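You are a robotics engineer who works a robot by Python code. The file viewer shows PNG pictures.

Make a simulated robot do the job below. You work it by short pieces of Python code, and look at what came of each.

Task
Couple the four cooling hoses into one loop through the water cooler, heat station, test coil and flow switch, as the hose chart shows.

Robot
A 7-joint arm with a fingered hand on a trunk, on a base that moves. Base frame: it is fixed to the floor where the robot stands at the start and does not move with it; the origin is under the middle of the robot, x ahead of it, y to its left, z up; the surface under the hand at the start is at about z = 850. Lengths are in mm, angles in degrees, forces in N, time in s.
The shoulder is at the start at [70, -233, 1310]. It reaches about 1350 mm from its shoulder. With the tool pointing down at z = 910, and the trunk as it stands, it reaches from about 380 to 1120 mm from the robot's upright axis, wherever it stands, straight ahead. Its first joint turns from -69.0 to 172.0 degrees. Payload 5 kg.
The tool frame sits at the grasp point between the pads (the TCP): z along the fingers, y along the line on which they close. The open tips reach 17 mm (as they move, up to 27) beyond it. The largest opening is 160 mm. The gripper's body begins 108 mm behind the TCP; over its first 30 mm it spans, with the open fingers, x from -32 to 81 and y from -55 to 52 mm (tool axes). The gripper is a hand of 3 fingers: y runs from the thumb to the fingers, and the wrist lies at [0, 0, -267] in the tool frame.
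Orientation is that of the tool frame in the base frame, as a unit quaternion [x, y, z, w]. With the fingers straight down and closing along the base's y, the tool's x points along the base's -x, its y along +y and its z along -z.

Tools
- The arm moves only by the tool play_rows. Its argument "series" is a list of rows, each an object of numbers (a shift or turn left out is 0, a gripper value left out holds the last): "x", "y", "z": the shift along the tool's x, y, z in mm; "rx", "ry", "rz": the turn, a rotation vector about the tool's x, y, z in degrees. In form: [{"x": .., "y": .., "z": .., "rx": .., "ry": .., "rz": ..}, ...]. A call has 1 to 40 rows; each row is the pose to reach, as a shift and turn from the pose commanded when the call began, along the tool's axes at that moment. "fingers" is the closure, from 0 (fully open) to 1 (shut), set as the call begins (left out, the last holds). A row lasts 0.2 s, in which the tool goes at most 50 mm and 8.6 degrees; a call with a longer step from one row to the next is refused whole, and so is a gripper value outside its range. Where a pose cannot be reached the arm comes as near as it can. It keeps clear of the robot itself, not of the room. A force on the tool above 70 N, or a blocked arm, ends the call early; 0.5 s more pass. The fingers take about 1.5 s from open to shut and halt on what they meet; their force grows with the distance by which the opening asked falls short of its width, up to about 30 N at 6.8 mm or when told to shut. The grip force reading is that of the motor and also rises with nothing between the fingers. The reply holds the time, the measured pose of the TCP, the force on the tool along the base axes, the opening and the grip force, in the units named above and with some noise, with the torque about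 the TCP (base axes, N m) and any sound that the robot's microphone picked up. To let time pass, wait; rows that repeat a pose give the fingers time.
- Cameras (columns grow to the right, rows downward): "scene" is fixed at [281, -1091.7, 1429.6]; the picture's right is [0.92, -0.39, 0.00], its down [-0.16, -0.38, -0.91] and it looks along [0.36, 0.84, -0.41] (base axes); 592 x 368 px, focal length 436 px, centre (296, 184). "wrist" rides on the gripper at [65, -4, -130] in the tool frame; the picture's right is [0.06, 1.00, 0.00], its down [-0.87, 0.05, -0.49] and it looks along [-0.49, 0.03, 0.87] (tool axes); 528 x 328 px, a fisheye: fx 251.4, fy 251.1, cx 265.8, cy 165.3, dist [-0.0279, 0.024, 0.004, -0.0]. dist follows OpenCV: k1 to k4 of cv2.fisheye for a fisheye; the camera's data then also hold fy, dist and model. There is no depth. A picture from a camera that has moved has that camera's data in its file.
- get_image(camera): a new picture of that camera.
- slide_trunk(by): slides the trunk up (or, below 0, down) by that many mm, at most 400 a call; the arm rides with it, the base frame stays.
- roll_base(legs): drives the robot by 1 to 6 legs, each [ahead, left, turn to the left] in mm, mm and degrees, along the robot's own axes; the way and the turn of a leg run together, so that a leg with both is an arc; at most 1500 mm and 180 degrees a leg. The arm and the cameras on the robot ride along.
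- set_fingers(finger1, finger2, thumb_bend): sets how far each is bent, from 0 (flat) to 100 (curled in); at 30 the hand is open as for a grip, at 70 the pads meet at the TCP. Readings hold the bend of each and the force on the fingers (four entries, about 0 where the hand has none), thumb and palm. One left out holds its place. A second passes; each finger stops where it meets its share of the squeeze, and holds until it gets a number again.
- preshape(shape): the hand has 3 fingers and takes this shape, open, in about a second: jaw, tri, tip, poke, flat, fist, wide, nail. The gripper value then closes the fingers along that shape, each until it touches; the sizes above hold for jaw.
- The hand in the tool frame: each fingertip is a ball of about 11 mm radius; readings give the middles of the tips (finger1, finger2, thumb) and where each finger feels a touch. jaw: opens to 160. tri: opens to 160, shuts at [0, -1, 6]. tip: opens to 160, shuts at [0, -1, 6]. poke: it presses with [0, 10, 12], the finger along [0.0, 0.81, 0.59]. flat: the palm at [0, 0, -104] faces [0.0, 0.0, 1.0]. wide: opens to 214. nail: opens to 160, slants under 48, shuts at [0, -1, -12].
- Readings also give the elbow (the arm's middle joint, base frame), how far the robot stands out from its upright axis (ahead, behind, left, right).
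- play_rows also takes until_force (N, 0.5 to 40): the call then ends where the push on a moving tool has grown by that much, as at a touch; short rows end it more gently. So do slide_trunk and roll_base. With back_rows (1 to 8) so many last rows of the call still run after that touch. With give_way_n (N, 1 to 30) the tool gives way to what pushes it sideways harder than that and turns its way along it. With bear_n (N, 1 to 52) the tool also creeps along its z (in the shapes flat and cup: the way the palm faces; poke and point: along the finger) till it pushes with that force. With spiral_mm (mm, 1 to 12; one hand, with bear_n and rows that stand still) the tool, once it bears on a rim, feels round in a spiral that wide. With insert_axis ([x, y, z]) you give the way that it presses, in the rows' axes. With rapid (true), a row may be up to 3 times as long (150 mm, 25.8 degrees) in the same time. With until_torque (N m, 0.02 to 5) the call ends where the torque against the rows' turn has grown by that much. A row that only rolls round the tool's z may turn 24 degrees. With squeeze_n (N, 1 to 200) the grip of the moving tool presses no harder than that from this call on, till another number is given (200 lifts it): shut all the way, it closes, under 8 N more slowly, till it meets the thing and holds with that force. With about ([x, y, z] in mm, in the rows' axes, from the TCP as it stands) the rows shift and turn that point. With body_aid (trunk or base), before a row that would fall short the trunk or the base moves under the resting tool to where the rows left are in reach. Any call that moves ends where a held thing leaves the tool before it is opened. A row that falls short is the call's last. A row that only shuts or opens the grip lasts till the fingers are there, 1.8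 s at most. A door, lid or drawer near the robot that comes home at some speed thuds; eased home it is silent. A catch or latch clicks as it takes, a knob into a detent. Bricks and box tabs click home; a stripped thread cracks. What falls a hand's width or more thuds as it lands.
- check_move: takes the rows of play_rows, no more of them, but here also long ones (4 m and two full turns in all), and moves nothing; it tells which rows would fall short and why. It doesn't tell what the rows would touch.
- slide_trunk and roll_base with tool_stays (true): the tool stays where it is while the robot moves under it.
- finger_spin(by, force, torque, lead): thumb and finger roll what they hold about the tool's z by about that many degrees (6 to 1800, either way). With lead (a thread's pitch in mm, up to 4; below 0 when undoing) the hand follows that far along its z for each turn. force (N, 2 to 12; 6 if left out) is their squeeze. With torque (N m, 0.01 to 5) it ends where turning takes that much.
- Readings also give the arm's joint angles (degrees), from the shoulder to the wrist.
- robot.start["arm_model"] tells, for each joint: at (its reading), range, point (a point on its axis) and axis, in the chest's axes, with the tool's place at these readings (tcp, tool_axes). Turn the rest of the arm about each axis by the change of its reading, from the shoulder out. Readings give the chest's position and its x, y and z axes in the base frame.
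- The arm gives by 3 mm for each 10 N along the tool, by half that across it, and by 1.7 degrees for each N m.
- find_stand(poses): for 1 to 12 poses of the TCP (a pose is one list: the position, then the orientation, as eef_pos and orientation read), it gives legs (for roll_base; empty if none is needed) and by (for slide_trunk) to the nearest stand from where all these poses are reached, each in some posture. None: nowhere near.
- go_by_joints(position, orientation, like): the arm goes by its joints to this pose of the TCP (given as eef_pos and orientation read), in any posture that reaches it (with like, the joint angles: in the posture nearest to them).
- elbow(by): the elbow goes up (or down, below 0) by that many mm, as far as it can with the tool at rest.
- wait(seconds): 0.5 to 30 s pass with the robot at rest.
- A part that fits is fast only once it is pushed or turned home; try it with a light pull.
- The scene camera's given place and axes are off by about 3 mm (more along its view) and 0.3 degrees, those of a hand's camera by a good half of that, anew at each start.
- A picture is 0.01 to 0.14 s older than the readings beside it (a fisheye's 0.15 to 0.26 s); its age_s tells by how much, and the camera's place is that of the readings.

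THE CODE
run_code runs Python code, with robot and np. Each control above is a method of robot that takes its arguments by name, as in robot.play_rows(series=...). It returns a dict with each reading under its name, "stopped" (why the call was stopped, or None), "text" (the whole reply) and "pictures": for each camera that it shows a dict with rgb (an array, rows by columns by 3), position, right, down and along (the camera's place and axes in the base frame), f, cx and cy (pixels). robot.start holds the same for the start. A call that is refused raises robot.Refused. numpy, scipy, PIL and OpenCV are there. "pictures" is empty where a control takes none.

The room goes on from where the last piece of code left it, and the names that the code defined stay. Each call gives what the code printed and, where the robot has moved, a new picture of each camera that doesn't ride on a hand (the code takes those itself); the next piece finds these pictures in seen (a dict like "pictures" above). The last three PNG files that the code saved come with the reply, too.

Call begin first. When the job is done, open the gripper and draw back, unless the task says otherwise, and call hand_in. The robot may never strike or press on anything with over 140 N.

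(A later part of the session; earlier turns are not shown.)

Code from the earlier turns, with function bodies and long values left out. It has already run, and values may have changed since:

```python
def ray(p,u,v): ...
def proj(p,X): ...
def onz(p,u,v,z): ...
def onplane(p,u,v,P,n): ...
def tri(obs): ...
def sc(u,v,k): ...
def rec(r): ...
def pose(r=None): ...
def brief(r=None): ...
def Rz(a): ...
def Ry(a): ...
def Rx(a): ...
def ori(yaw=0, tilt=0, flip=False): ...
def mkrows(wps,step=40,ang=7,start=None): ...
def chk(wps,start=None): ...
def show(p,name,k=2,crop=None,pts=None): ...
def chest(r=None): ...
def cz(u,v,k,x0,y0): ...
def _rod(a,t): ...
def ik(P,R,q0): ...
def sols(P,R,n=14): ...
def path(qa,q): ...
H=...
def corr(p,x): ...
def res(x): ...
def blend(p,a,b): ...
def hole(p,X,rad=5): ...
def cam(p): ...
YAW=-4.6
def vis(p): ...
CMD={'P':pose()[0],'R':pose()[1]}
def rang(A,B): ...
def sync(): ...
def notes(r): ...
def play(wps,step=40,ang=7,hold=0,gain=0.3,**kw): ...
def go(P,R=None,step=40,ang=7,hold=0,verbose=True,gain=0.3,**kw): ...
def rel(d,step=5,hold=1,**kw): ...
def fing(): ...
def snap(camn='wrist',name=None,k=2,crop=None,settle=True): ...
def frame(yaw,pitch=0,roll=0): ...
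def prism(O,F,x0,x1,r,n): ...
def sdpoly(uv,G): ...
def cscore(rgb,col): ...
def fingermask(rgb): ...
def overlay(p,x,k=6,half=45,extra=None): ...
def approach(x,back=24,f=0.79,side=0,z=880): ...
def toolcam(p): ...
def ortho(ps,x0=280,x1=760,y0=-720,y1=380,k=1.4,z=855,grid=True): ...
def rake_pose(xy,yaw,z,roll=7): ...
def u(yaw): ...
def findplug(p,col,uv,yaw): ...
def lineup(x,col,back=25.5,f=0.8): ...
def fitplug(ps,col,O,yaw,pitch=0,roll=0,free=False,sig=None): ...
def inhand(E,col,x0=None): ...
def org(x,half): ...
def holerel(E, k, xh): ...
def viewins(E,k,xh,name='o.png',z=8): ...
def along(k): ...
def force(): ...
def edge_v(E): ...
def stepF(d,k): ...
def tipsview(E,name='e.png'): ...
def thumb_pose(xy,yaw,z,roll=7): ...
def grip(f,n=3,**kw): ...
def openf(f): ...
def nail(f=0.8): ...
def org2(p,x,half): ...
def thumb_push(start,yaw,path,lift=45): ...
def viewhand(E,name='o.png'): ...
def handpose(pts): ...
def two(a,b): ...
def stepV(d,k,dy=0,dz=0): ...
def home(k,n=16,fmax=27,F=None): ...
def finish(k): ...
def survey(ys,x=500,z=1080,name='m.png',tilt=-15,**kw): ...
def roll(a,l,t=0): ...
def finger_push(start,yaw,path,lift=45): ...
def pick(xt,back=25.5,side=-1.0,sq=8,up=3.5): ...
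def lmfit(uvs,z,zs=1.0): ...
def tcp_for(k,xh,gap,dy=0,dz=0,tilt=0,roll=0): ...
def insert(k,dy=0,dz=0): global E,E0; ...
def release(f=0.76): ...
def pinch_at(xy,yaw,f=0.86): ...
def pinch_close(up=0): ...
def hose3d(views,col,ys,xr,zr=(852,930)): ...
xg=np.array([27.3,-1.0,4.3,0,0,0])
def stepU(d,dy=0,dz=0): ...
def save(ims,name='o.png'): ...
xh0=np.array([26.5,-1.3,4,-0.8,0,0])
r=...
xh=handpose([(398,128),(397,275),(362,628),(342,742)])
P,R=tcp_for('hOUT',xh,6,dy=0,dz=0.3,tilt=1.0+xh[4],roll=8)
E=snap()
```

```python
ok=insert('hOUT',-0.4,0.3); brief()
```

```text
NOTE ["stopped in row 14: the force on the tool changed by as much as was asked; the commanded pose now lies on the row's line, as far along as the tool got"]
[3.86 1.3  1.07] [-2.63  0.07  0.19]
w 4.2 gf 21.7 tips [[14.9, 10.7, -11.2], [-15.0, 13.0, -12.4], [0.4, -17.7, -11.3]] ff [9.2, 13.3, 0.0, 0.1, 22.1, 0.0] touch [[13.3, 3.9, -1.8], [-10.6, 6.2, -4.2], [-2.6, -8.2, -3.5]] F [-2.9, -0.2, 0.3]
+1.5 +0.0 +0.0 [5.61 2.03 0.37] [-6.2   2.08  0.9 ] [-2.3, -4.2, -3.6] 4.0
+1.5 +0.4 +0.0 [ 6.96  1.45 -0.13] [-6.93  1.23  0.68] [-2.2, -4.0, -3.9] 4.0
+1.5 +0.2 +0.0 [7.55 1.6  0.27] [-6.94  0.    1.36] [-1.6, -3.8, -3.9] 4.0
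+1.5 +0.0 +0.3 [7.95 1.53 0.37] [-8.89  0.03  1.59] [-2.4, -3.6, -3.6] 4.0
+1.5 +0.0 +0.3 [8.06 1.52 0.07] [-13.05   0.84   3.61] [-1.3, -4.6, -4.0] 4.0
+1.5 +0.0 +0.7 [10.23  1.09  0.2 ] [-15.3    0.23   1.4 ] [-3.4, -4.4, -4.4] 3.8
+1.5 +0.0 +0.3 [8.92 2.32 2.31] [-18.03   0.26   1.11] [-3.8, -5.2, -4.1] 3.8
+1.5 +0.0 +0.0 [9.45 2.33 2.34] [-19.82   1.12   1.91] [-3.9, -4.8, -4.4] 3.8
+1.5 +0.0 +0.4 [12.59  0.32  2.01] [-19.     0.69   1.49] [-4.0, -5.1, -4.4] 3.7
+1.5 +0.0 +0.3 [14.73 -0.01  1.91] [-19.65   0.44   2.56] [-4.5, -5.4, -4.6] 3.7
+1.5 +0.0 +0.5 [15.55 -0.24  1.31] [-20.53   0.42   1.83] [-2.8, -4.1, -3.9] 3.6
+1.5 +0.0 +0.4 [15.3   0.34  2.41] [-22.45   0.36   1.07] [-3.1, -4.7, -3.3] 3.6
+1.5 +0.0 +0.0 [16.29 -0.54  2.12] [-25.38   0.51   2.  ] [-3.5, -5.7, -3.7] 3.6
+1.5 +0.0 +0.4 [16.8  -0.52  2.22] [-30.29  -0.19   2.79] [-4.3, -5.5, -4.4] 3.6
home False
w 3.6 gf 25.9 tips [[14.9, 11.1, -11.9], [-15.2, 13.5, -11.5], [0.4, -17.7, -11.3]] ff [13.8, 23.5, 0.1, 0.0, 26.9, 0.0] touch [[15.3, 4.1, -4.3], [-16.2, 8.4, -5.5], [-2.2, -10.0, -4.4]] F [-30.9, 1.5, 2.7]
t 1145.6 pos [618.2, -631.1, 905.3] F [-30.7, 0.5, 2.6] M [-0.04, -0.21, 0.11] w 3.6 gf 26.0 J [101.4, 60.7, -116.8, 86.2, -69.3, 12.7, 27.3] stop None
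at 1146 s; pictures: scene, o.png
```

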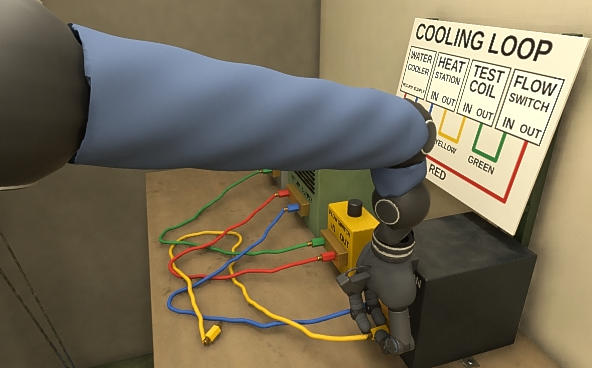

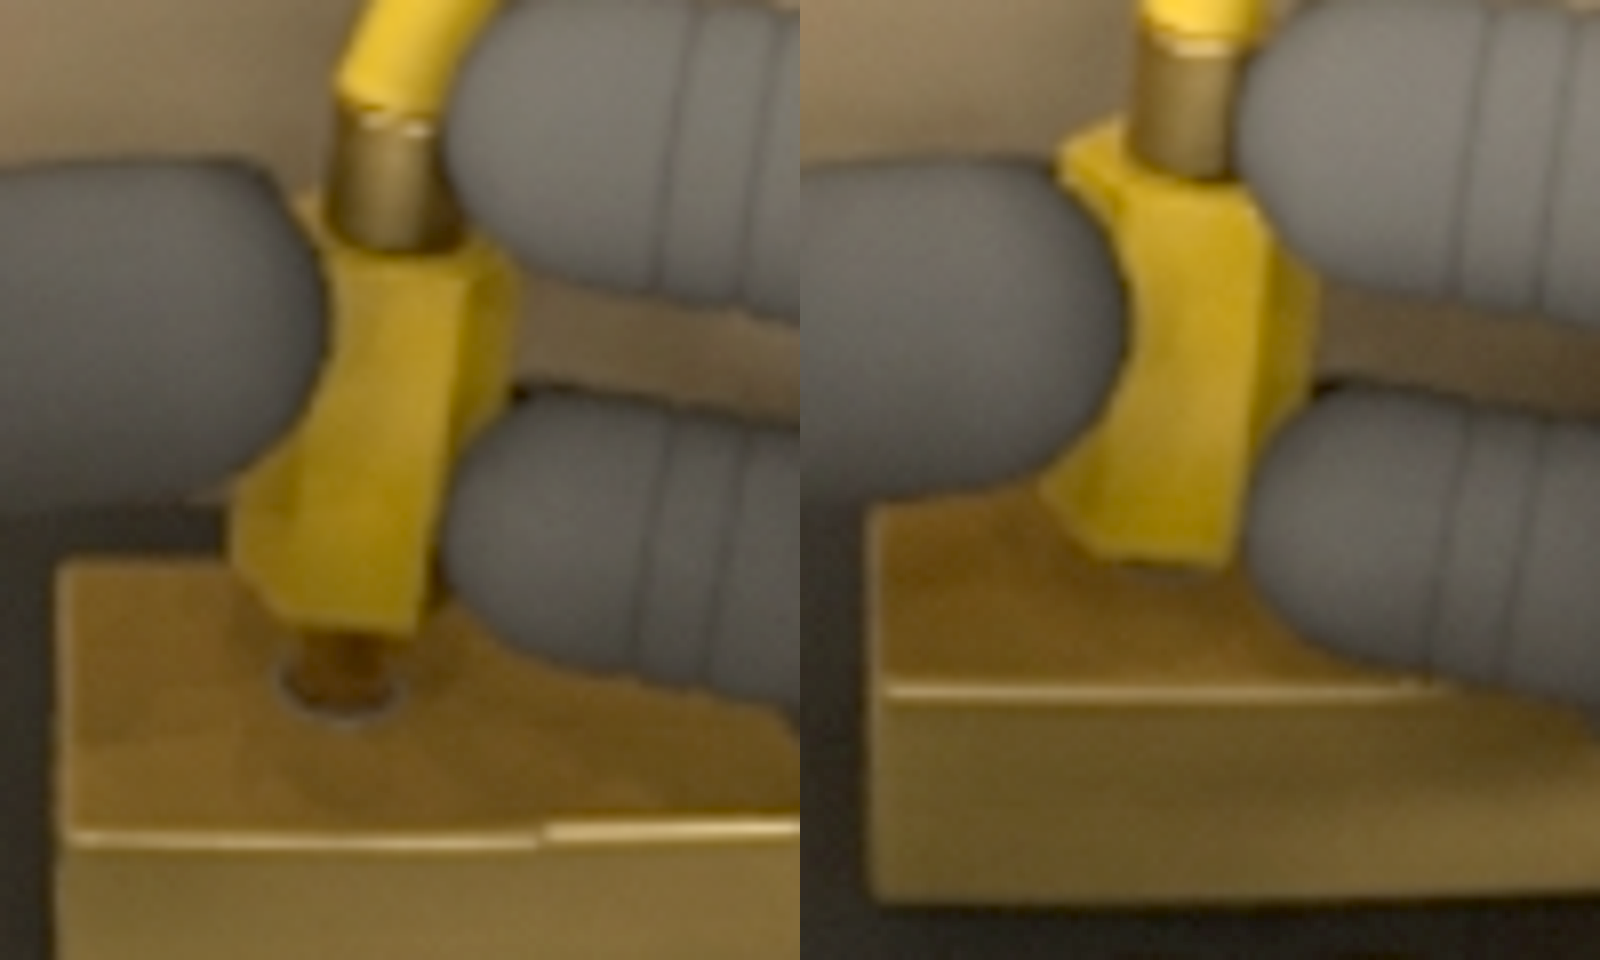

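```python
for i in range(12):
    F,ex=stepU(-1.5 if i<5 else -1.1)
    if F[0]>-3.5: break
openf(0.85); fing()
E=snap(); viewins(E,'hOUT',xg); brief()
```

```text
-1.5 [ 618.2 -631.1  905.5] F [-28.7  -1.3   0.2] gf 25.6 touch2 [-16.4, 8.4, -7.8] []
-1.5 [ 618.2 -631.1  905.4] F [-22.5  -0.9   1.9] gf 25.6 touch2 [-16.1, 8.5, -6.8] []
-1.5 [ 618.2 -631.1  905.5] F [-14.8  -0.3   0.7] gf 26.1 touch2 [-15.4, 7.2, -6.2] []
-1.5 [ 618.1 -631.1  905.5] F [-11.3  -1.2  -0.1] gf 25.6 touch2 [-15.1, 7.8, -6.3] []
-1.5 [ 618.  -631.   905.7] F [-3.5 -1.1 -1.2] gf 26.4 touch2 [-15.2, 7.8, -6.1] []
-1.1 [ 618.  -631.   905.6] F [-3.6 -1.7  0.6] gf 26.2 touch2 [-15.4, 8.1, -6.6] []
-1.1 [ 617.8 -629.5  906.5] F [ 0.8 -2.5 -2.2] gf 26.0 touch2 [-13.2, 6.3, -4.9] []
w 24.3 gf 0.0 tips [[15.2, 21.9, -11.6], [-15.3, 23.1, -10.7], [0.1, -23.4, -13.9]] ff [0.0, 1.5, 0.0, 0.0, 0.0, 0.1] touch [None, [-25.2, 24.0, -12.3], None] F [-1.0, 0.6, 0.3]
t 1157.1 pos [618.3, -629.5, 905.4] F [-0.6, 0.2, -0.2] M [-0.01, -0.02, 0.06] w 24.1 gf 0.1 J [101.6, 61.3, -116.4, 87.2, -69.4, 12.3, 27.6] stop None
at 1157 s; pictures: scene, o.png
```

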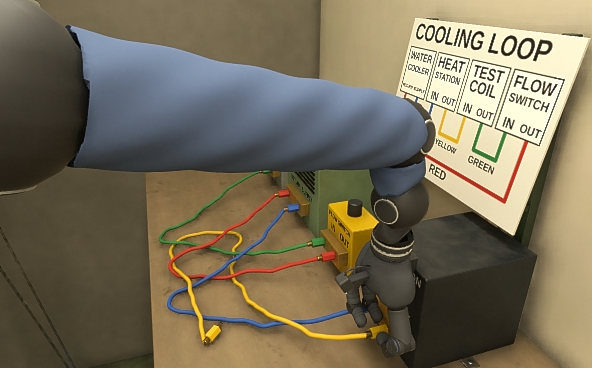

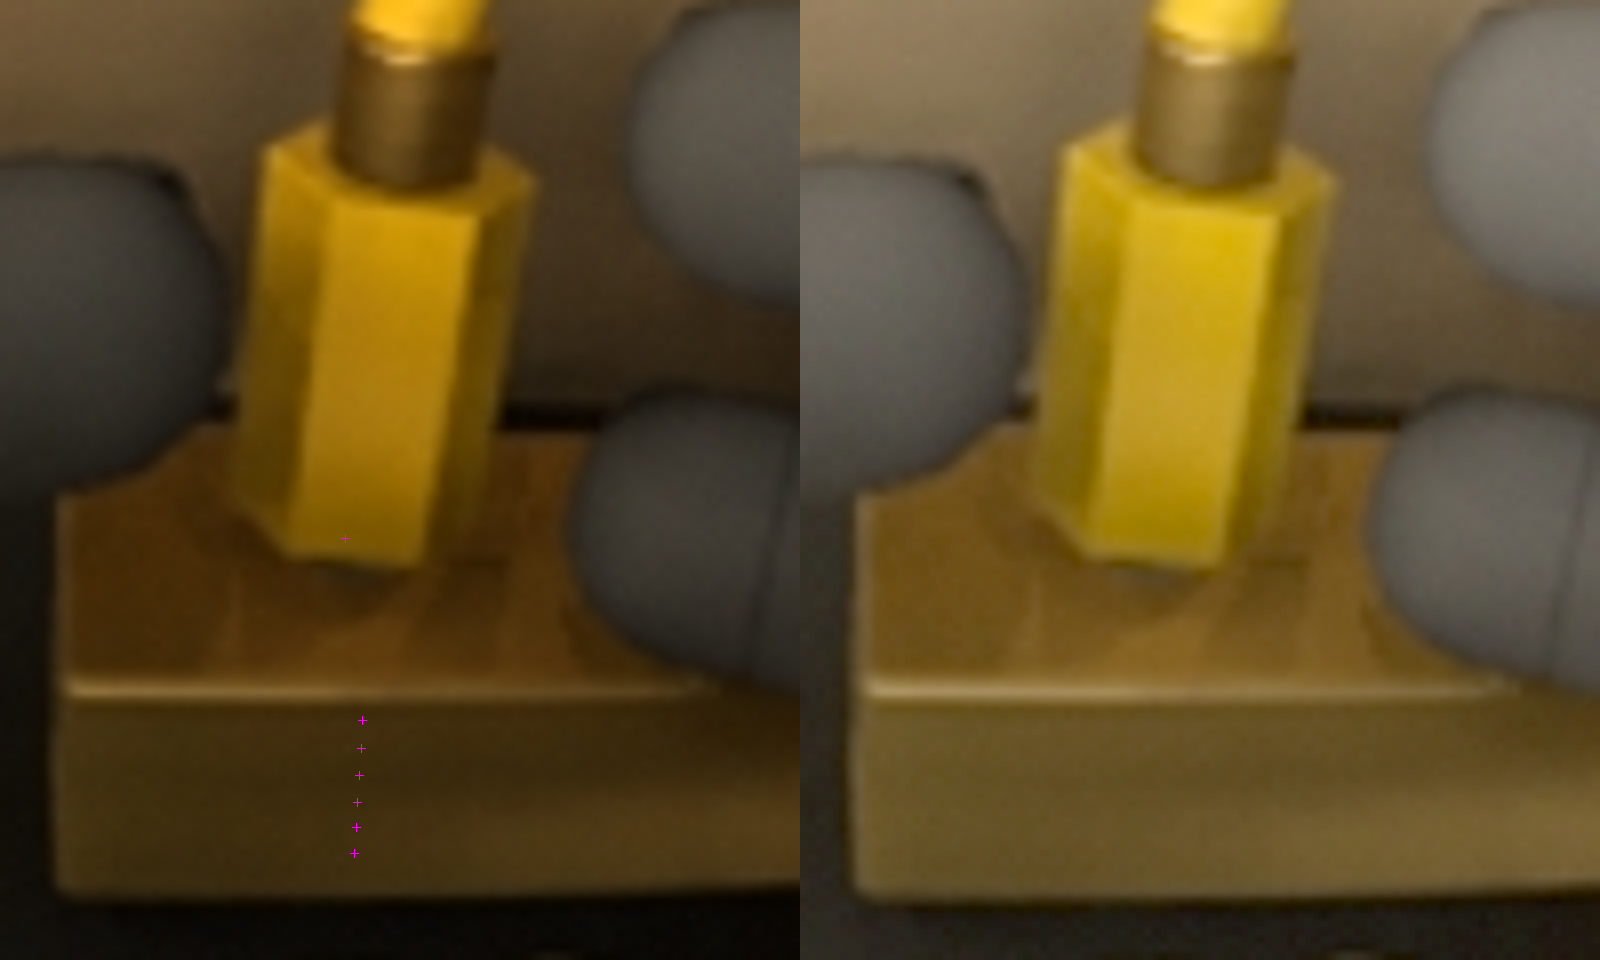

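```python
rel(-6.5*u(YAW)+np.array([0,0,0.3]),step=2,hold=3)
E=snap(); viewins(E,'hOUT',xg); fing()
```

```text
t 1158.6 pos [611.2, -628.3, 906.9] F [0.8, 1.0, -0.4] M [0.03, 0.01, 0.0] w 24.3 gf 0.1 J [101.7, 62.1, -116.2, 88.4, -69.6, 11.8, 28.1] stop None
w 24.3 gf 0.2 tips [[15.2, 21.9, -11.6], [-15.5, 22.1, -11.8], [0.1, -23.4, -13.9]] ff [0.0, 0.0, 0.1, 0.0, 0.0, 0.0] touch None F [-0.3, 0.1, -0.4]
at 1159 s; pictures: scene, o.png
```

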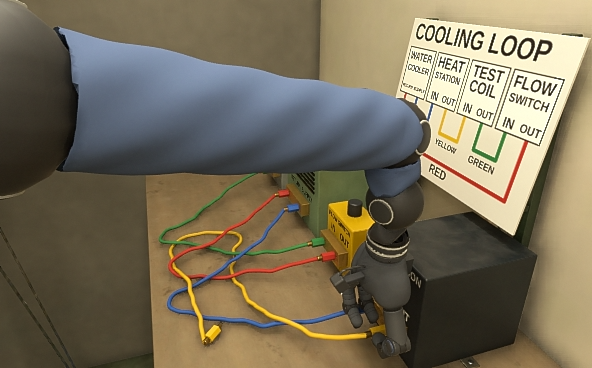

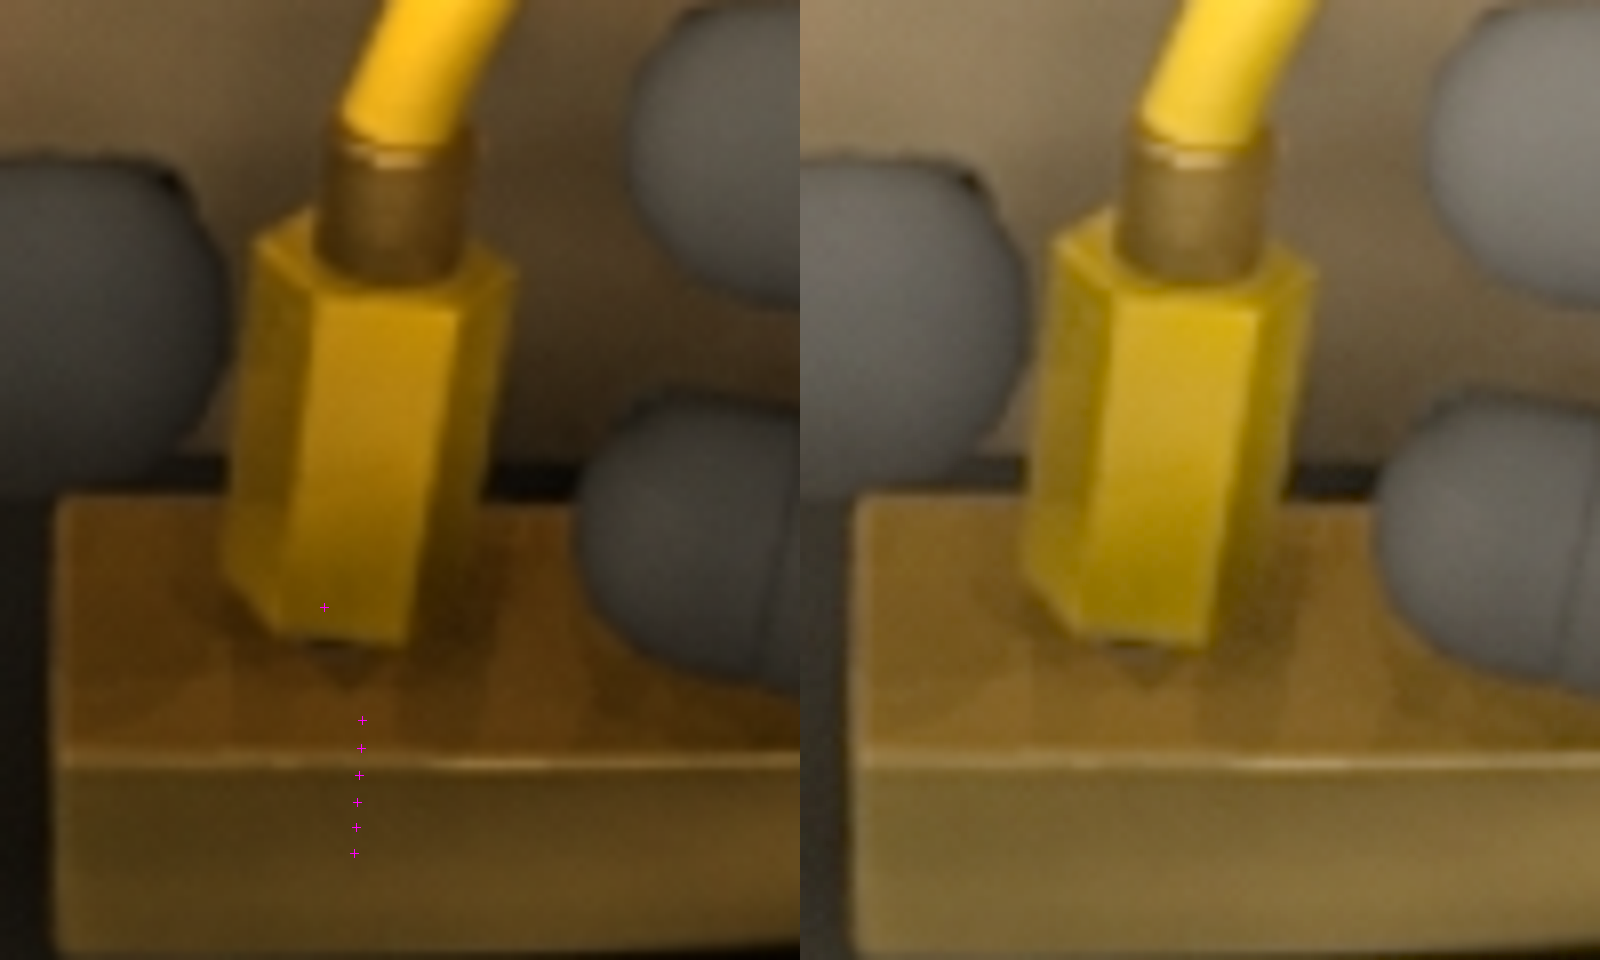

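```python
rel(-1.0*u(YAW+90)+np.array([0,0,-0.7]),step=2,hold=3)
grip(1.0,8,squeeze_n=200); fing()
E=snap(); viewins(E,'hOUT',xg); brief()
```

```text
t 1160.0 pos [610.3, -628.4, 906.5] F [0.8, 0.0, 0.1] M [0.01, -0.01, 0.01] w 24.3 gf 0.0 J [101.7, 62.1, -116.2, 88.3, -69.6, 11.9, 28.0] stop None
w 1.6 gf 30.4 tips [[14.5, 9.8, -11.0], [-15.5, 12.4, -10.1], [0.1, -17.8, -12.6]] ff [13.3, 14.6, 0.0, 0.0, 28.5, 0.1] touch [[11.3, 2.8, -2.4], [-9.8, 4.8, -1.8], [-4.7, -11.0, -1.9]] F [0.0, 0.4, -0.8]
t 1162.9 pos [610.3, -628.6, 906.6] F [0.5, -0.9, 0.7] M [0.04, 0.06, -0.12] w 1.4 gf 29.5 J [101.7, 62.1, -116.2, 88.3, -69.7, 11.9, 28.2] stop None
at 1163 s; pictures: scene, o.png
```

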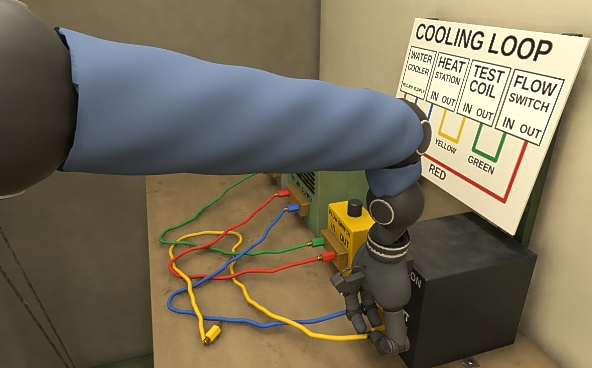

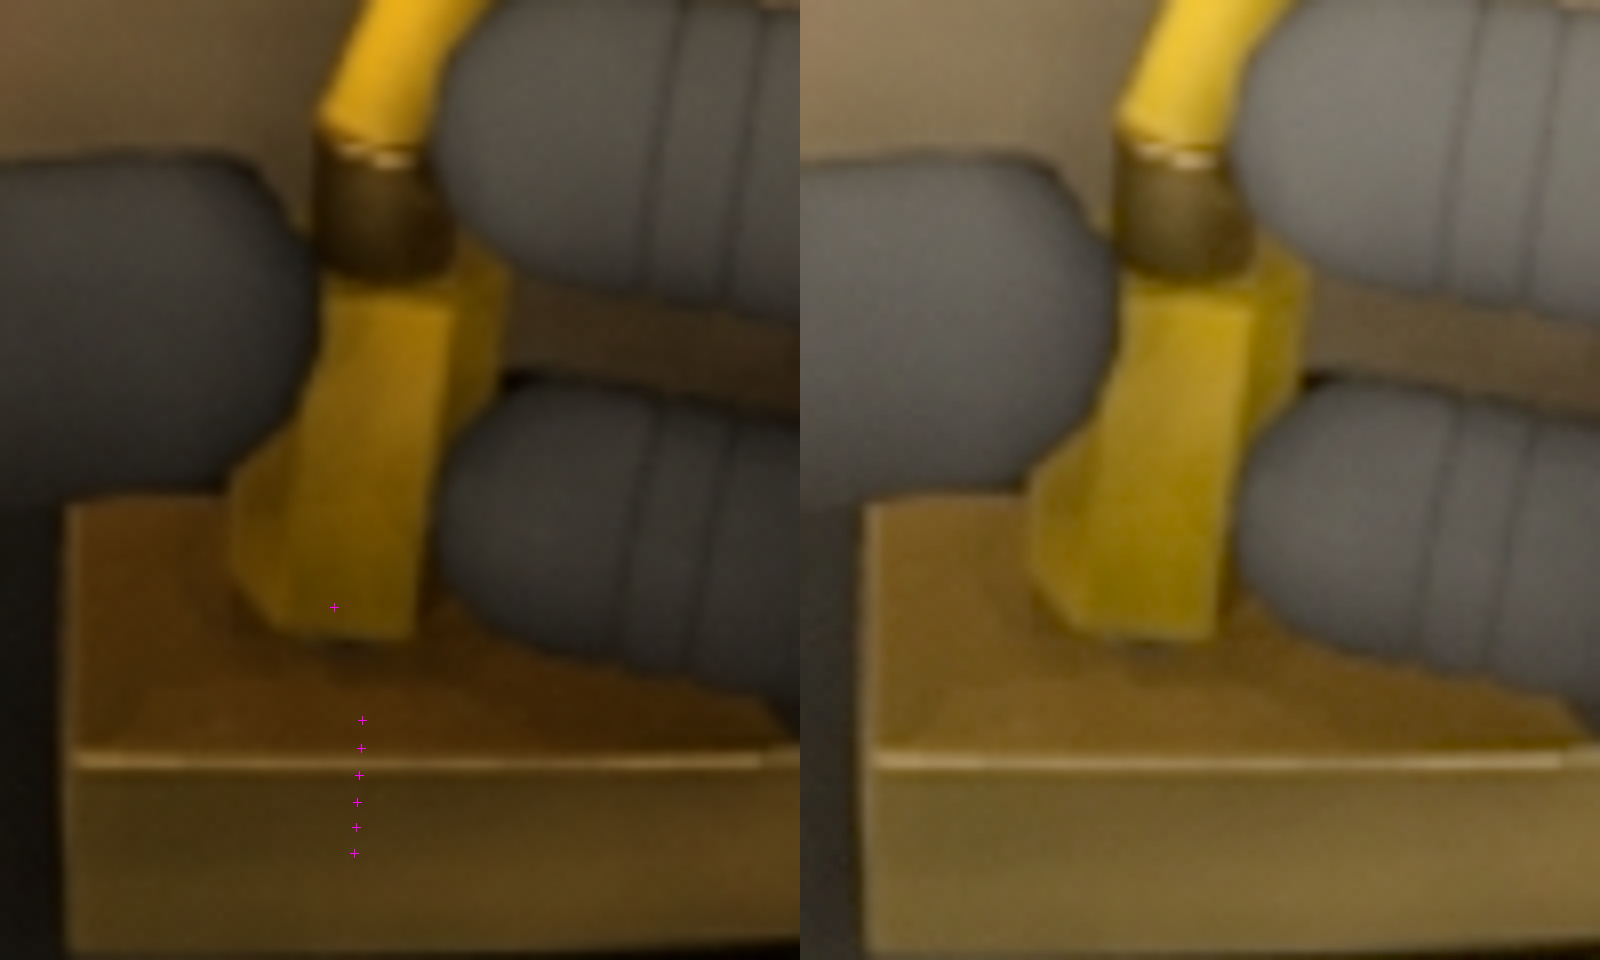

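```python
Rr=Rz(-1.5); c=H['hOUT']
go(c+Rr@(CMD['P']-c),Rr@CMD['R'],step=1,ang=0.8,hold=2,gain=0)
F=np.zeros(3)
for i in range(14):
    F,ex=stepU(1.5,dy=np.clip(F[1]*0.15,-.5,.5) if abs(F[1])>1.5 else 0,dz=np.clip(F[2]*0.15,-.5,.5) if abs(F[2])>1.5 else 0)
    if F[0]<-27 or ex: break
E=snap(); viewins(E,'hOUT',xg); fing(); brief()
```

```text
t 1163.8 pos [610.5, -627.9, 906.1] F [-3.0, -0.8, 2.1] M [-0.05, -0.01, -0.05] w 1.3 gf 30.2 J [101.4, 62.2, -115.9, 88.5, -69.5, 11.5, 29.8] stop None
+1.5 [ 610.6 -628.   906.1] F [-8.4  0.2  0.9] gf 29.9 touch2 [-10.8, 4.6, -2.0] []
+1.5 [ 611.3 -628.4  906.3] F [-12.1   0.3   0.8] gf 29.8 touch2 [-11.2, 5.1, -3.0] []
+1.5 [ 611.3 -628.4  906.3] F [-11.8   0.2   0.8] gf 30.4 touch2 [-10.8, 4.7, -3.2] []
+1.5 [ 610.7 -627.6  905.7] F [-15.5  -0.7   1.6] gf 30.3 touch2 [-10.9, 5.4, -3.4] []
  NOTE ['heard: snap']
+1.5 [ 614.4 -628.1  906. ] F [-12.4  -0.7   0.4] gf 29.8 touch2 [-11.4, 5.3, -3.9] ['heard: snap']
w 1.3 gf 30.3 tips [[14.5, 9.8, -11.0], [-15.5, 12.4, -10.1], [0.1, -17.8, -12.6]] ff [13.1, 16.4, 0.1, 0.0, 32.3, 0.1] touch [[11.1, 2.8, -0.7], [-11.1, 5.0, -3.3], [-3.5, -10.1, -3.2]] F [-12.3, 0.6, 0.5]
t 1170.3 pos [614.4, -628.1, 906.0] F [-12.3, 0.6, 0.5] M [0.05, 0.03, -0.11] w 1.3 gf 30.3 J [101.2, 61.7, -115.8, 87.7, -69.6, 11.8, 29.8] stop None
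at 1170 s; pictures: scene, o.png
```

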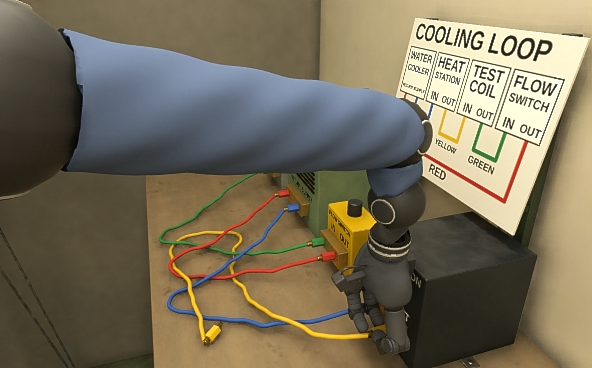

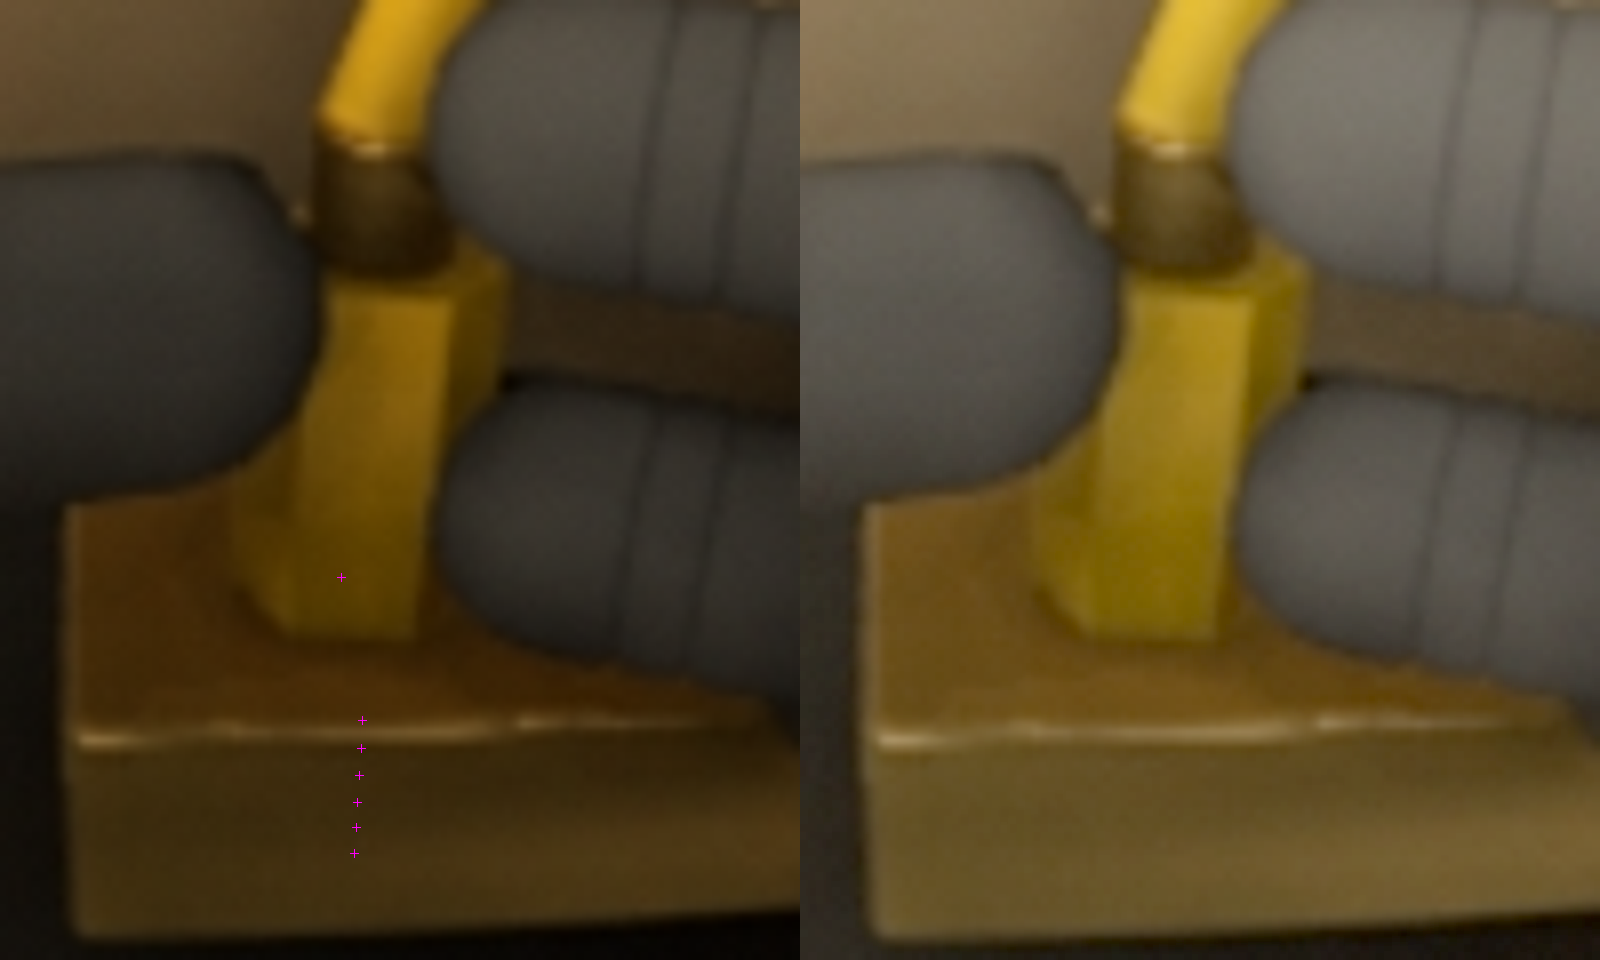

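```python
for i in range(3):
    F,ex=stepU(1.3)
    if F[0]<-17: break
for i in range(14):
    F,ex=stepU(-1.5)
    if F[0]>7.5 or ex: break
E=snap(); viewins(E,'hOUT',xg,name='pull.png')
for i in range(6):
    if F[0]<2: break
    F,ex=stepU(1.2)
```

```text
+1.3 [ 614.5 -628.4  906.1] F [-15.2   0.1  -0.4] gf 29.7 touch2 [-10.5, 4.3, -2.3] []
+1.3 [ 614.7 -629.3  907.2] F [-18.1   0.4   0.8] gf 30.0 touch2 [-11.6, 4.4, -2.3] []
-1.5 [ 614.7 -629.4  907.1] F [-16.5   0.9   2. ] gf 29.7 touch2 [-12.6, 5.1, -3.0] []
-1.5 [ 614.7 -629.4  907.1] F [-13.1  -0.3   1.2] gf 29.6 touch2 [-11.7, 5.5, -2.5] []
-1.5 [ 614.6 -629.2  907.3] F [-6.8 -1.7  0.6] gf 30.1 touch2 [-12.3, 4.9, -2.0] []
-1.5 [ 614.6 -628.9  907.4] F [-3.4 -3.7 -0.2] gf 29.9 touch2 [-11.0, 4.6, -3.1] []
-1.5 [ 614.6 -628.9  907.5] F [ 0.6 -3.2 -0.2] gf 29.6 touch2 [-10.6, 5.3, -2.5] []
-1.5 [ 615.  -629.3  908.2] F [ 7.2 -2.8  0. ] gf 30.3 touch2 [-11.2, 3.6, -1.5] []
-1.5 [ 614.6 -629.4  908.1] F [10.4 -1.   0.3] gf 29.8 touch2 [-11.4, 3.8, -1.7] []
+1.2 [ 614.6 -629.3  908. ] F [ 7.7 -1.7  0. ] gf 30.5 touch2 [-11.1, 4.2, -3.2] []
+1.2 [ 614.6 -629.4  908. ] F [ 3.4 -0.8 -0.2] gf 29.8 touch2 [-10.6, 3.3, -3.5] []
+1.2 [ 613.2 -628.5  905.7] F [-0.9  1.7  2.1] gf 30.0 touch2 [-11.6, 5.5, -2.8] []
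at 1185 s; pictures: scene, pull.png
```

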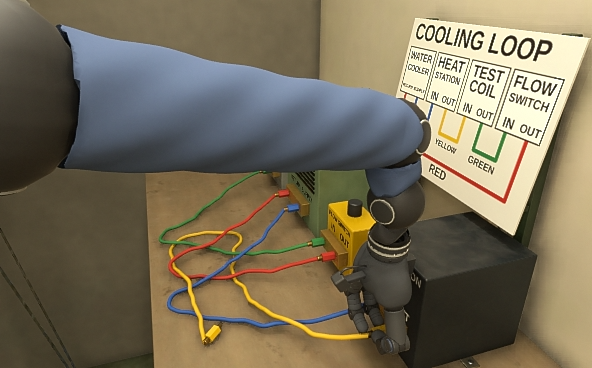

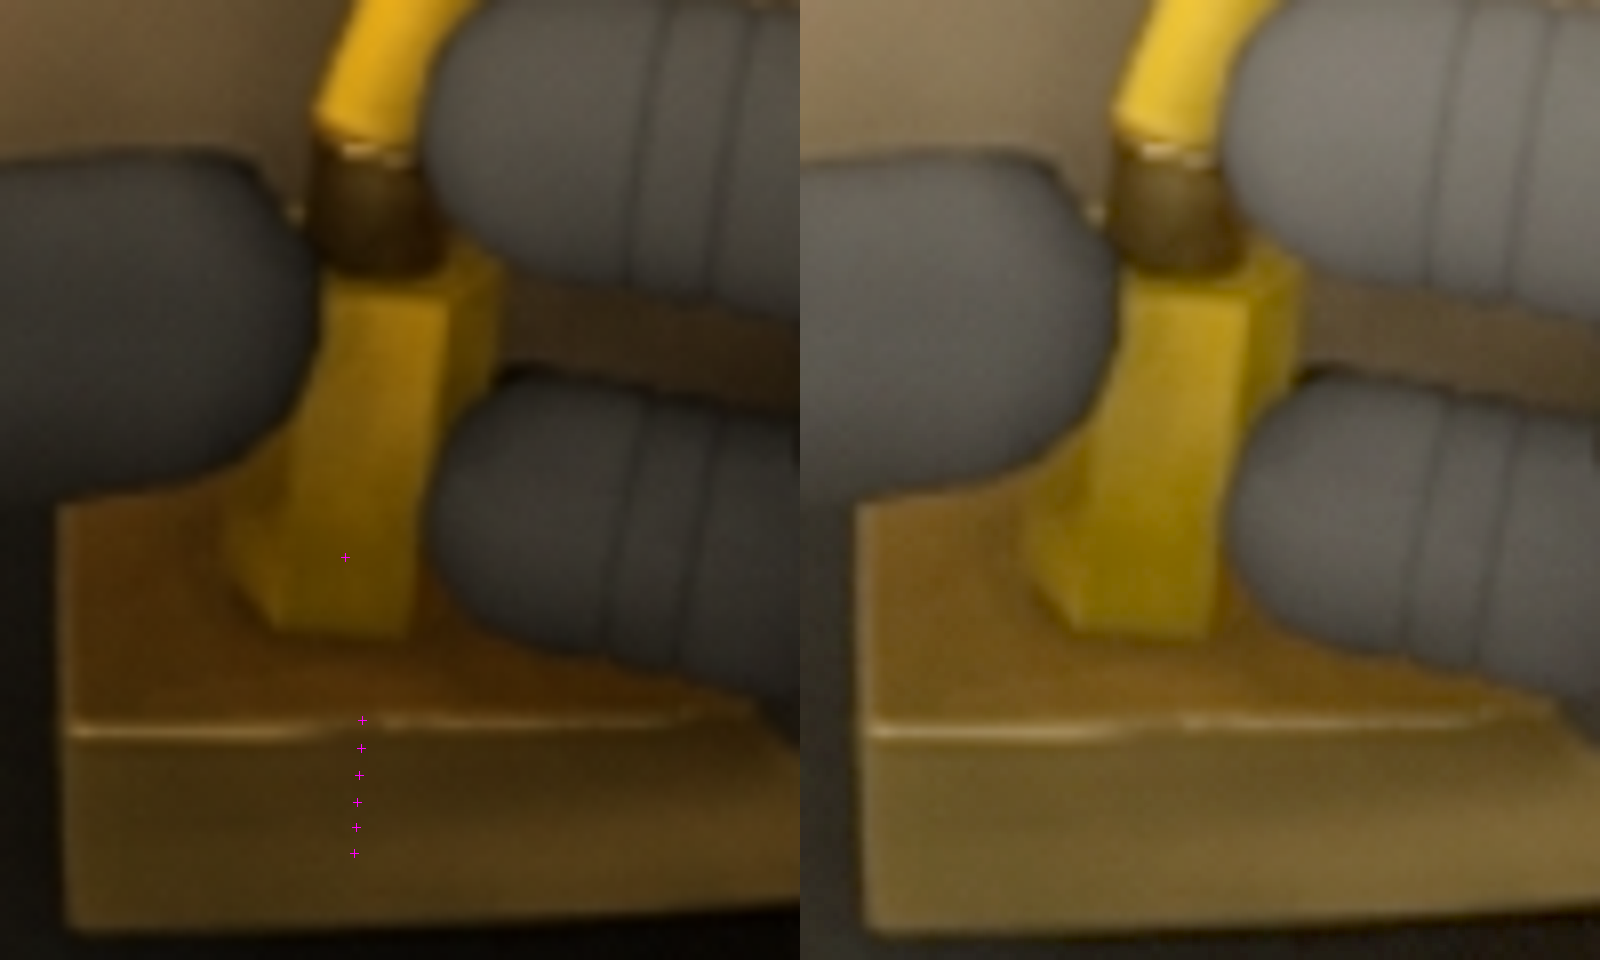

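```python
openf(0.82); fing()
rel(-5*u(YAW),step=2,hold=0,until_force=5)
r=rel(35*(-CMD['R'][:,2])-6*u(YAW),step=4,hold=1,until_force=5)
E=snap(); show(E,'w.png',2); fing()
```

```text
w 28.8 gf 0.0 tips [[15.2, 25.0, -11.9], [-15.0, 24.8, -11.2], [-0.4, -27.8, -12.9]] ff [0.0, 0.0, 0.0, 0.0, 0.0, 0.0] touch None F [-1.2, 0.6, -0.5]
t 1188.6 pos [611.0, -626.2, 906.8] F [-0.2, -0.3, 0.7] M [0.01, 0.01, 0.03] w 28.8 gf 0.0 J [102.6, 62.2, -117.2, 89.1, -69.2, 11.8, 30.2] stop None
t 1190.8 pos [601.9, -631.7, 941.9] F [-0.6, 0.3, 1.1] M [-0.01, 0.01, 0.01] w 28.8 gf 0.1 J [105.1, 63.7, -116.0, 90.5, -72.6, 12.2, 30.0] stop None
w 28.8 gf 0.0 tips [[15.2, 25.0, -11.9], [-15.0, 24.8, -11.2], [-0.4, -27.8, -12.9]] ff [0.1, 0.0, 0.0, 0.0, 0.1, 0.0] touch None F [-0.6, 0.8, -0.5]
at 1191 s; pictures: scene, w.png
```

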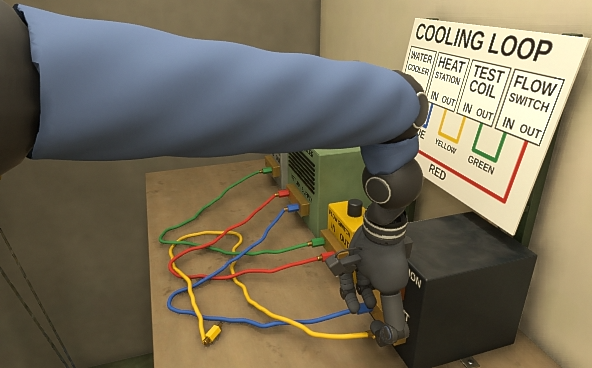

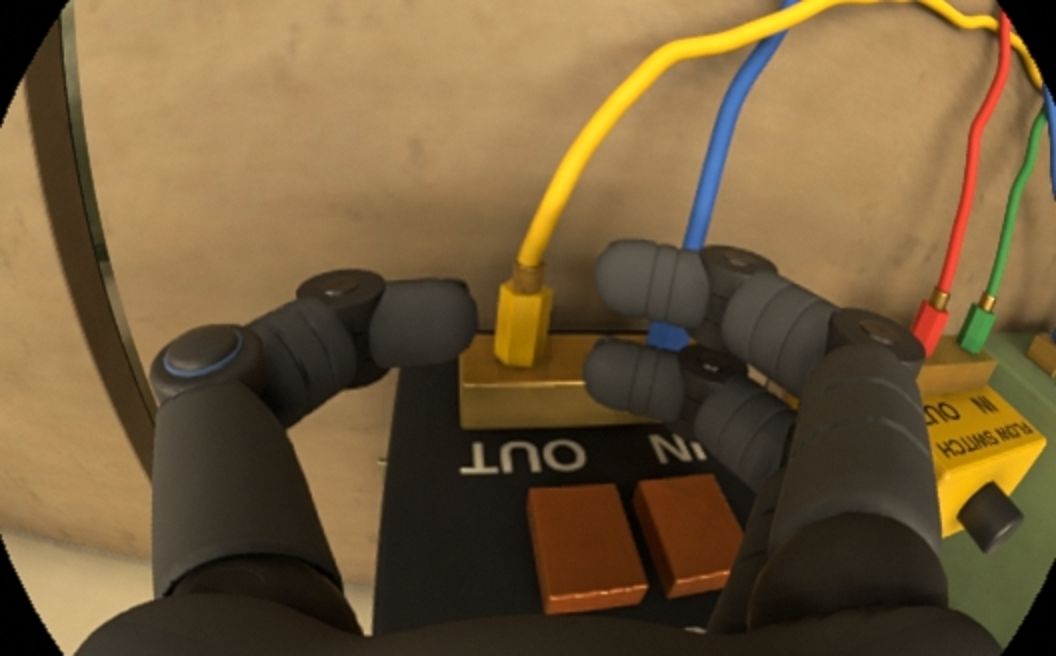

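```python
rel(np.array([-50,0,50]),step=15,verbose=False)
go([480,-520,1070],ori(0,-15),verbose=False)
rec(robot.preshape(shape='jaw')); sync()
views=survey([-520,-370,-220,-70],x=450,z=1070,x0=230,x1=700,y0=-720,y1=100,k=1.8)
```

```text
at 1204 s; pictures: scene, m.png
```

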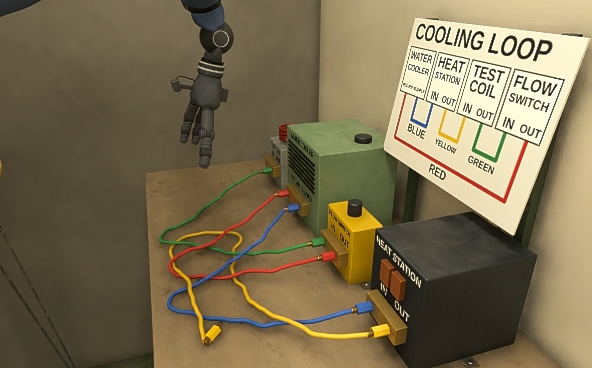

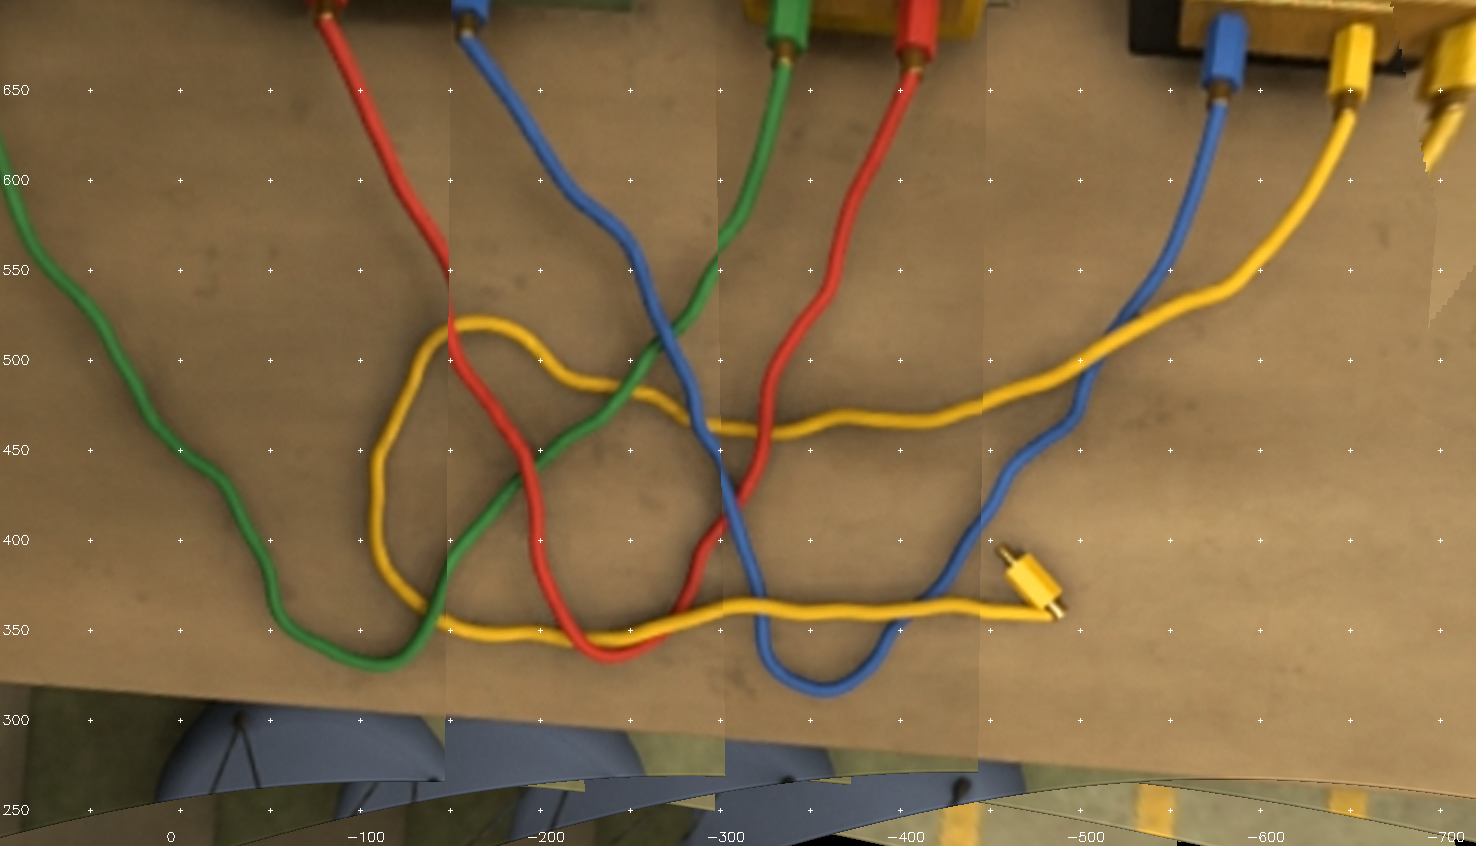

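```python
thumb_pose.__defaults__=(11,)
P,R=thumb_pose((381,-446),0,885)
print(chk([(P+[0,0,60],R),(P,R),(P+[0,0,-36],R),(P+[20,-45,-36],R),(P+[-15,-85,-36],R)]))
go(P+[0,0,50],R,verbose=False); go(P,R,hold=2,step=15)
E=snap()
T=CMD['P']+CMD['R']@np.array([0,-92,5.]); print(T)
pts=[[T[0]+11*np.cos(a),T[1]+11*np.sin(a),857] for a in np.linspace(0,2*np.pi,12,endpoint=False)]
show(E,'w.png',5,(0,30,260,230),proj(E,np.array(pts)))
```

```text
every row is in reach
fingertips at the last pose, as now bent (base frame): [[351.0, -353.0, 894.0], [381.0, -353.0, 894.0], [367.0, -533.0, 862.0]]
t 1207.6 pos [380.9, -357.9, 918.7] F [-0.5, -0.1, 0.0] M [0.0, 0.01, 0.01] w 159.1 gf 0.1 J [109.6, 61.0, -124.4, 132.4, -61.1, -0.5, 67.2] stop None
[ 380.99 -446.4   896.87]
at 1208 s; pictures: scene, w.png
```

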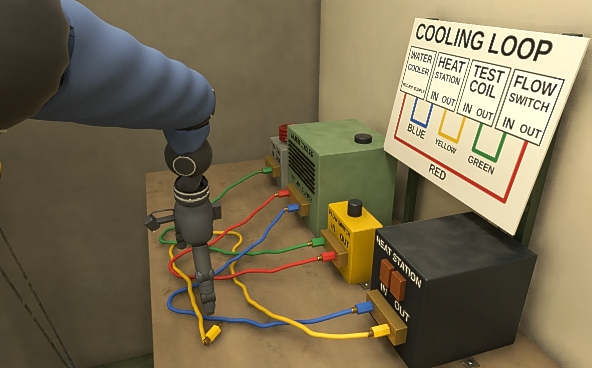

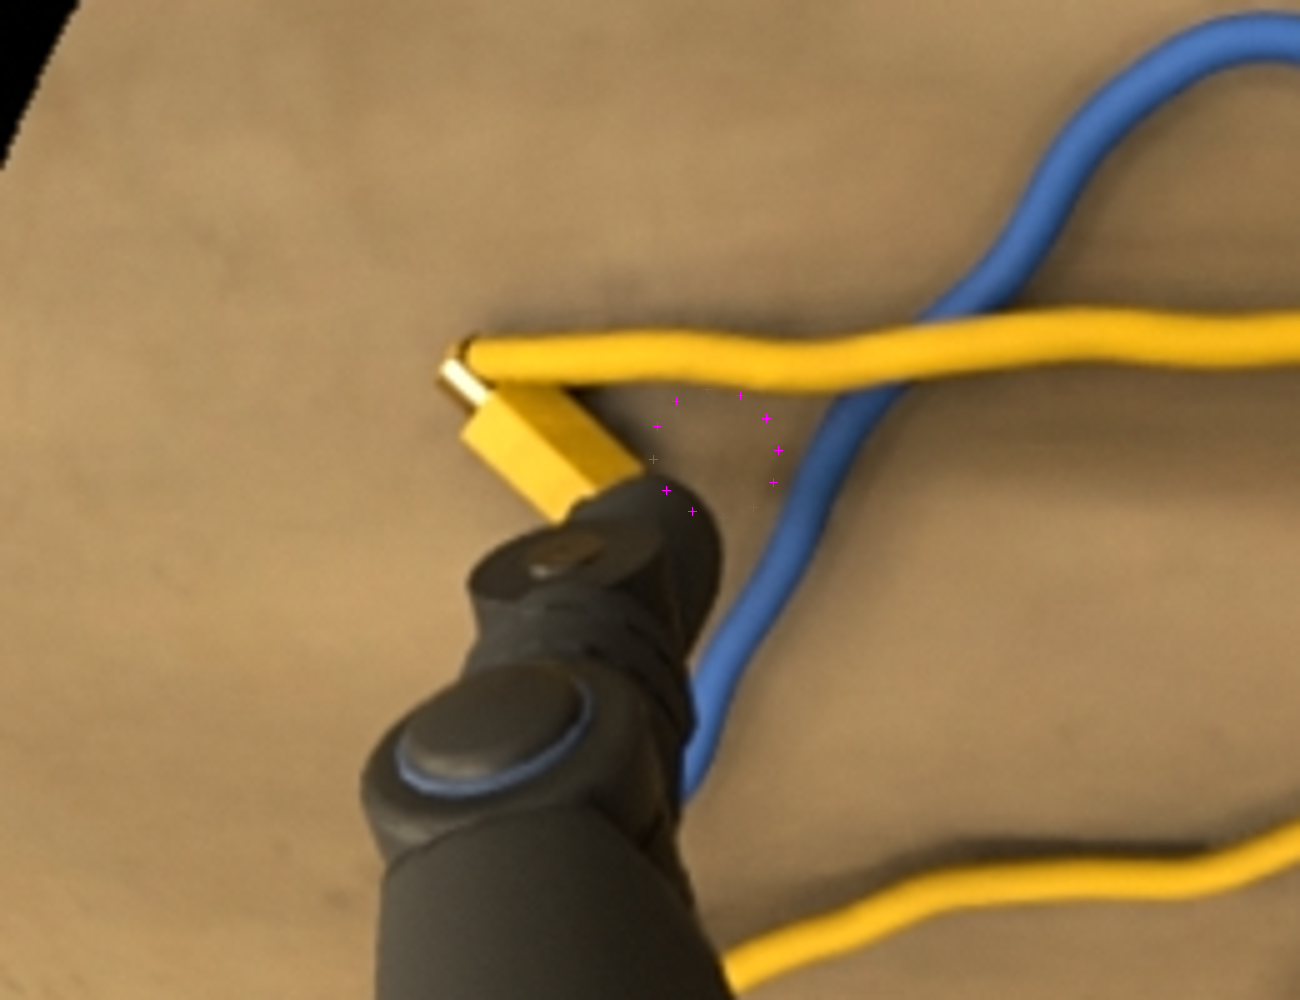

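```python
c=np.array([358,-487.])
path=[tuple(c+r_*np.array([np.cos(np.radians(a)),np.sin(np.radians(a))])) for a,r_ in [(45,42),(28,38),(10,36),(-10,36),(-30,36),(-47,36)]]
thumb_push((381,-446),0,path,lift=60)
go([400,-470,960],ori(0,-10),hold=1)
E=snap(); show(E,'w.png',2)
```

```text
NOTE ["stopped in row 13: the force on the tool changed by as much as was asked; the commanded pose now lies on the row's line, as far along as the tool got"]
  touch z 848.1374365081195
t 1222.8 pos [400.6, -472.0, 963.3] F [-0.3, -1.2, 0.5] M [0.0, 0.0, 0.0] w 160.2 gf 0.0 J [114.4, 60.9, -123.7, 122.7, -78.7, 11.3, 58.2] stop None
at 1223 s; pictures: scene, w.png
```

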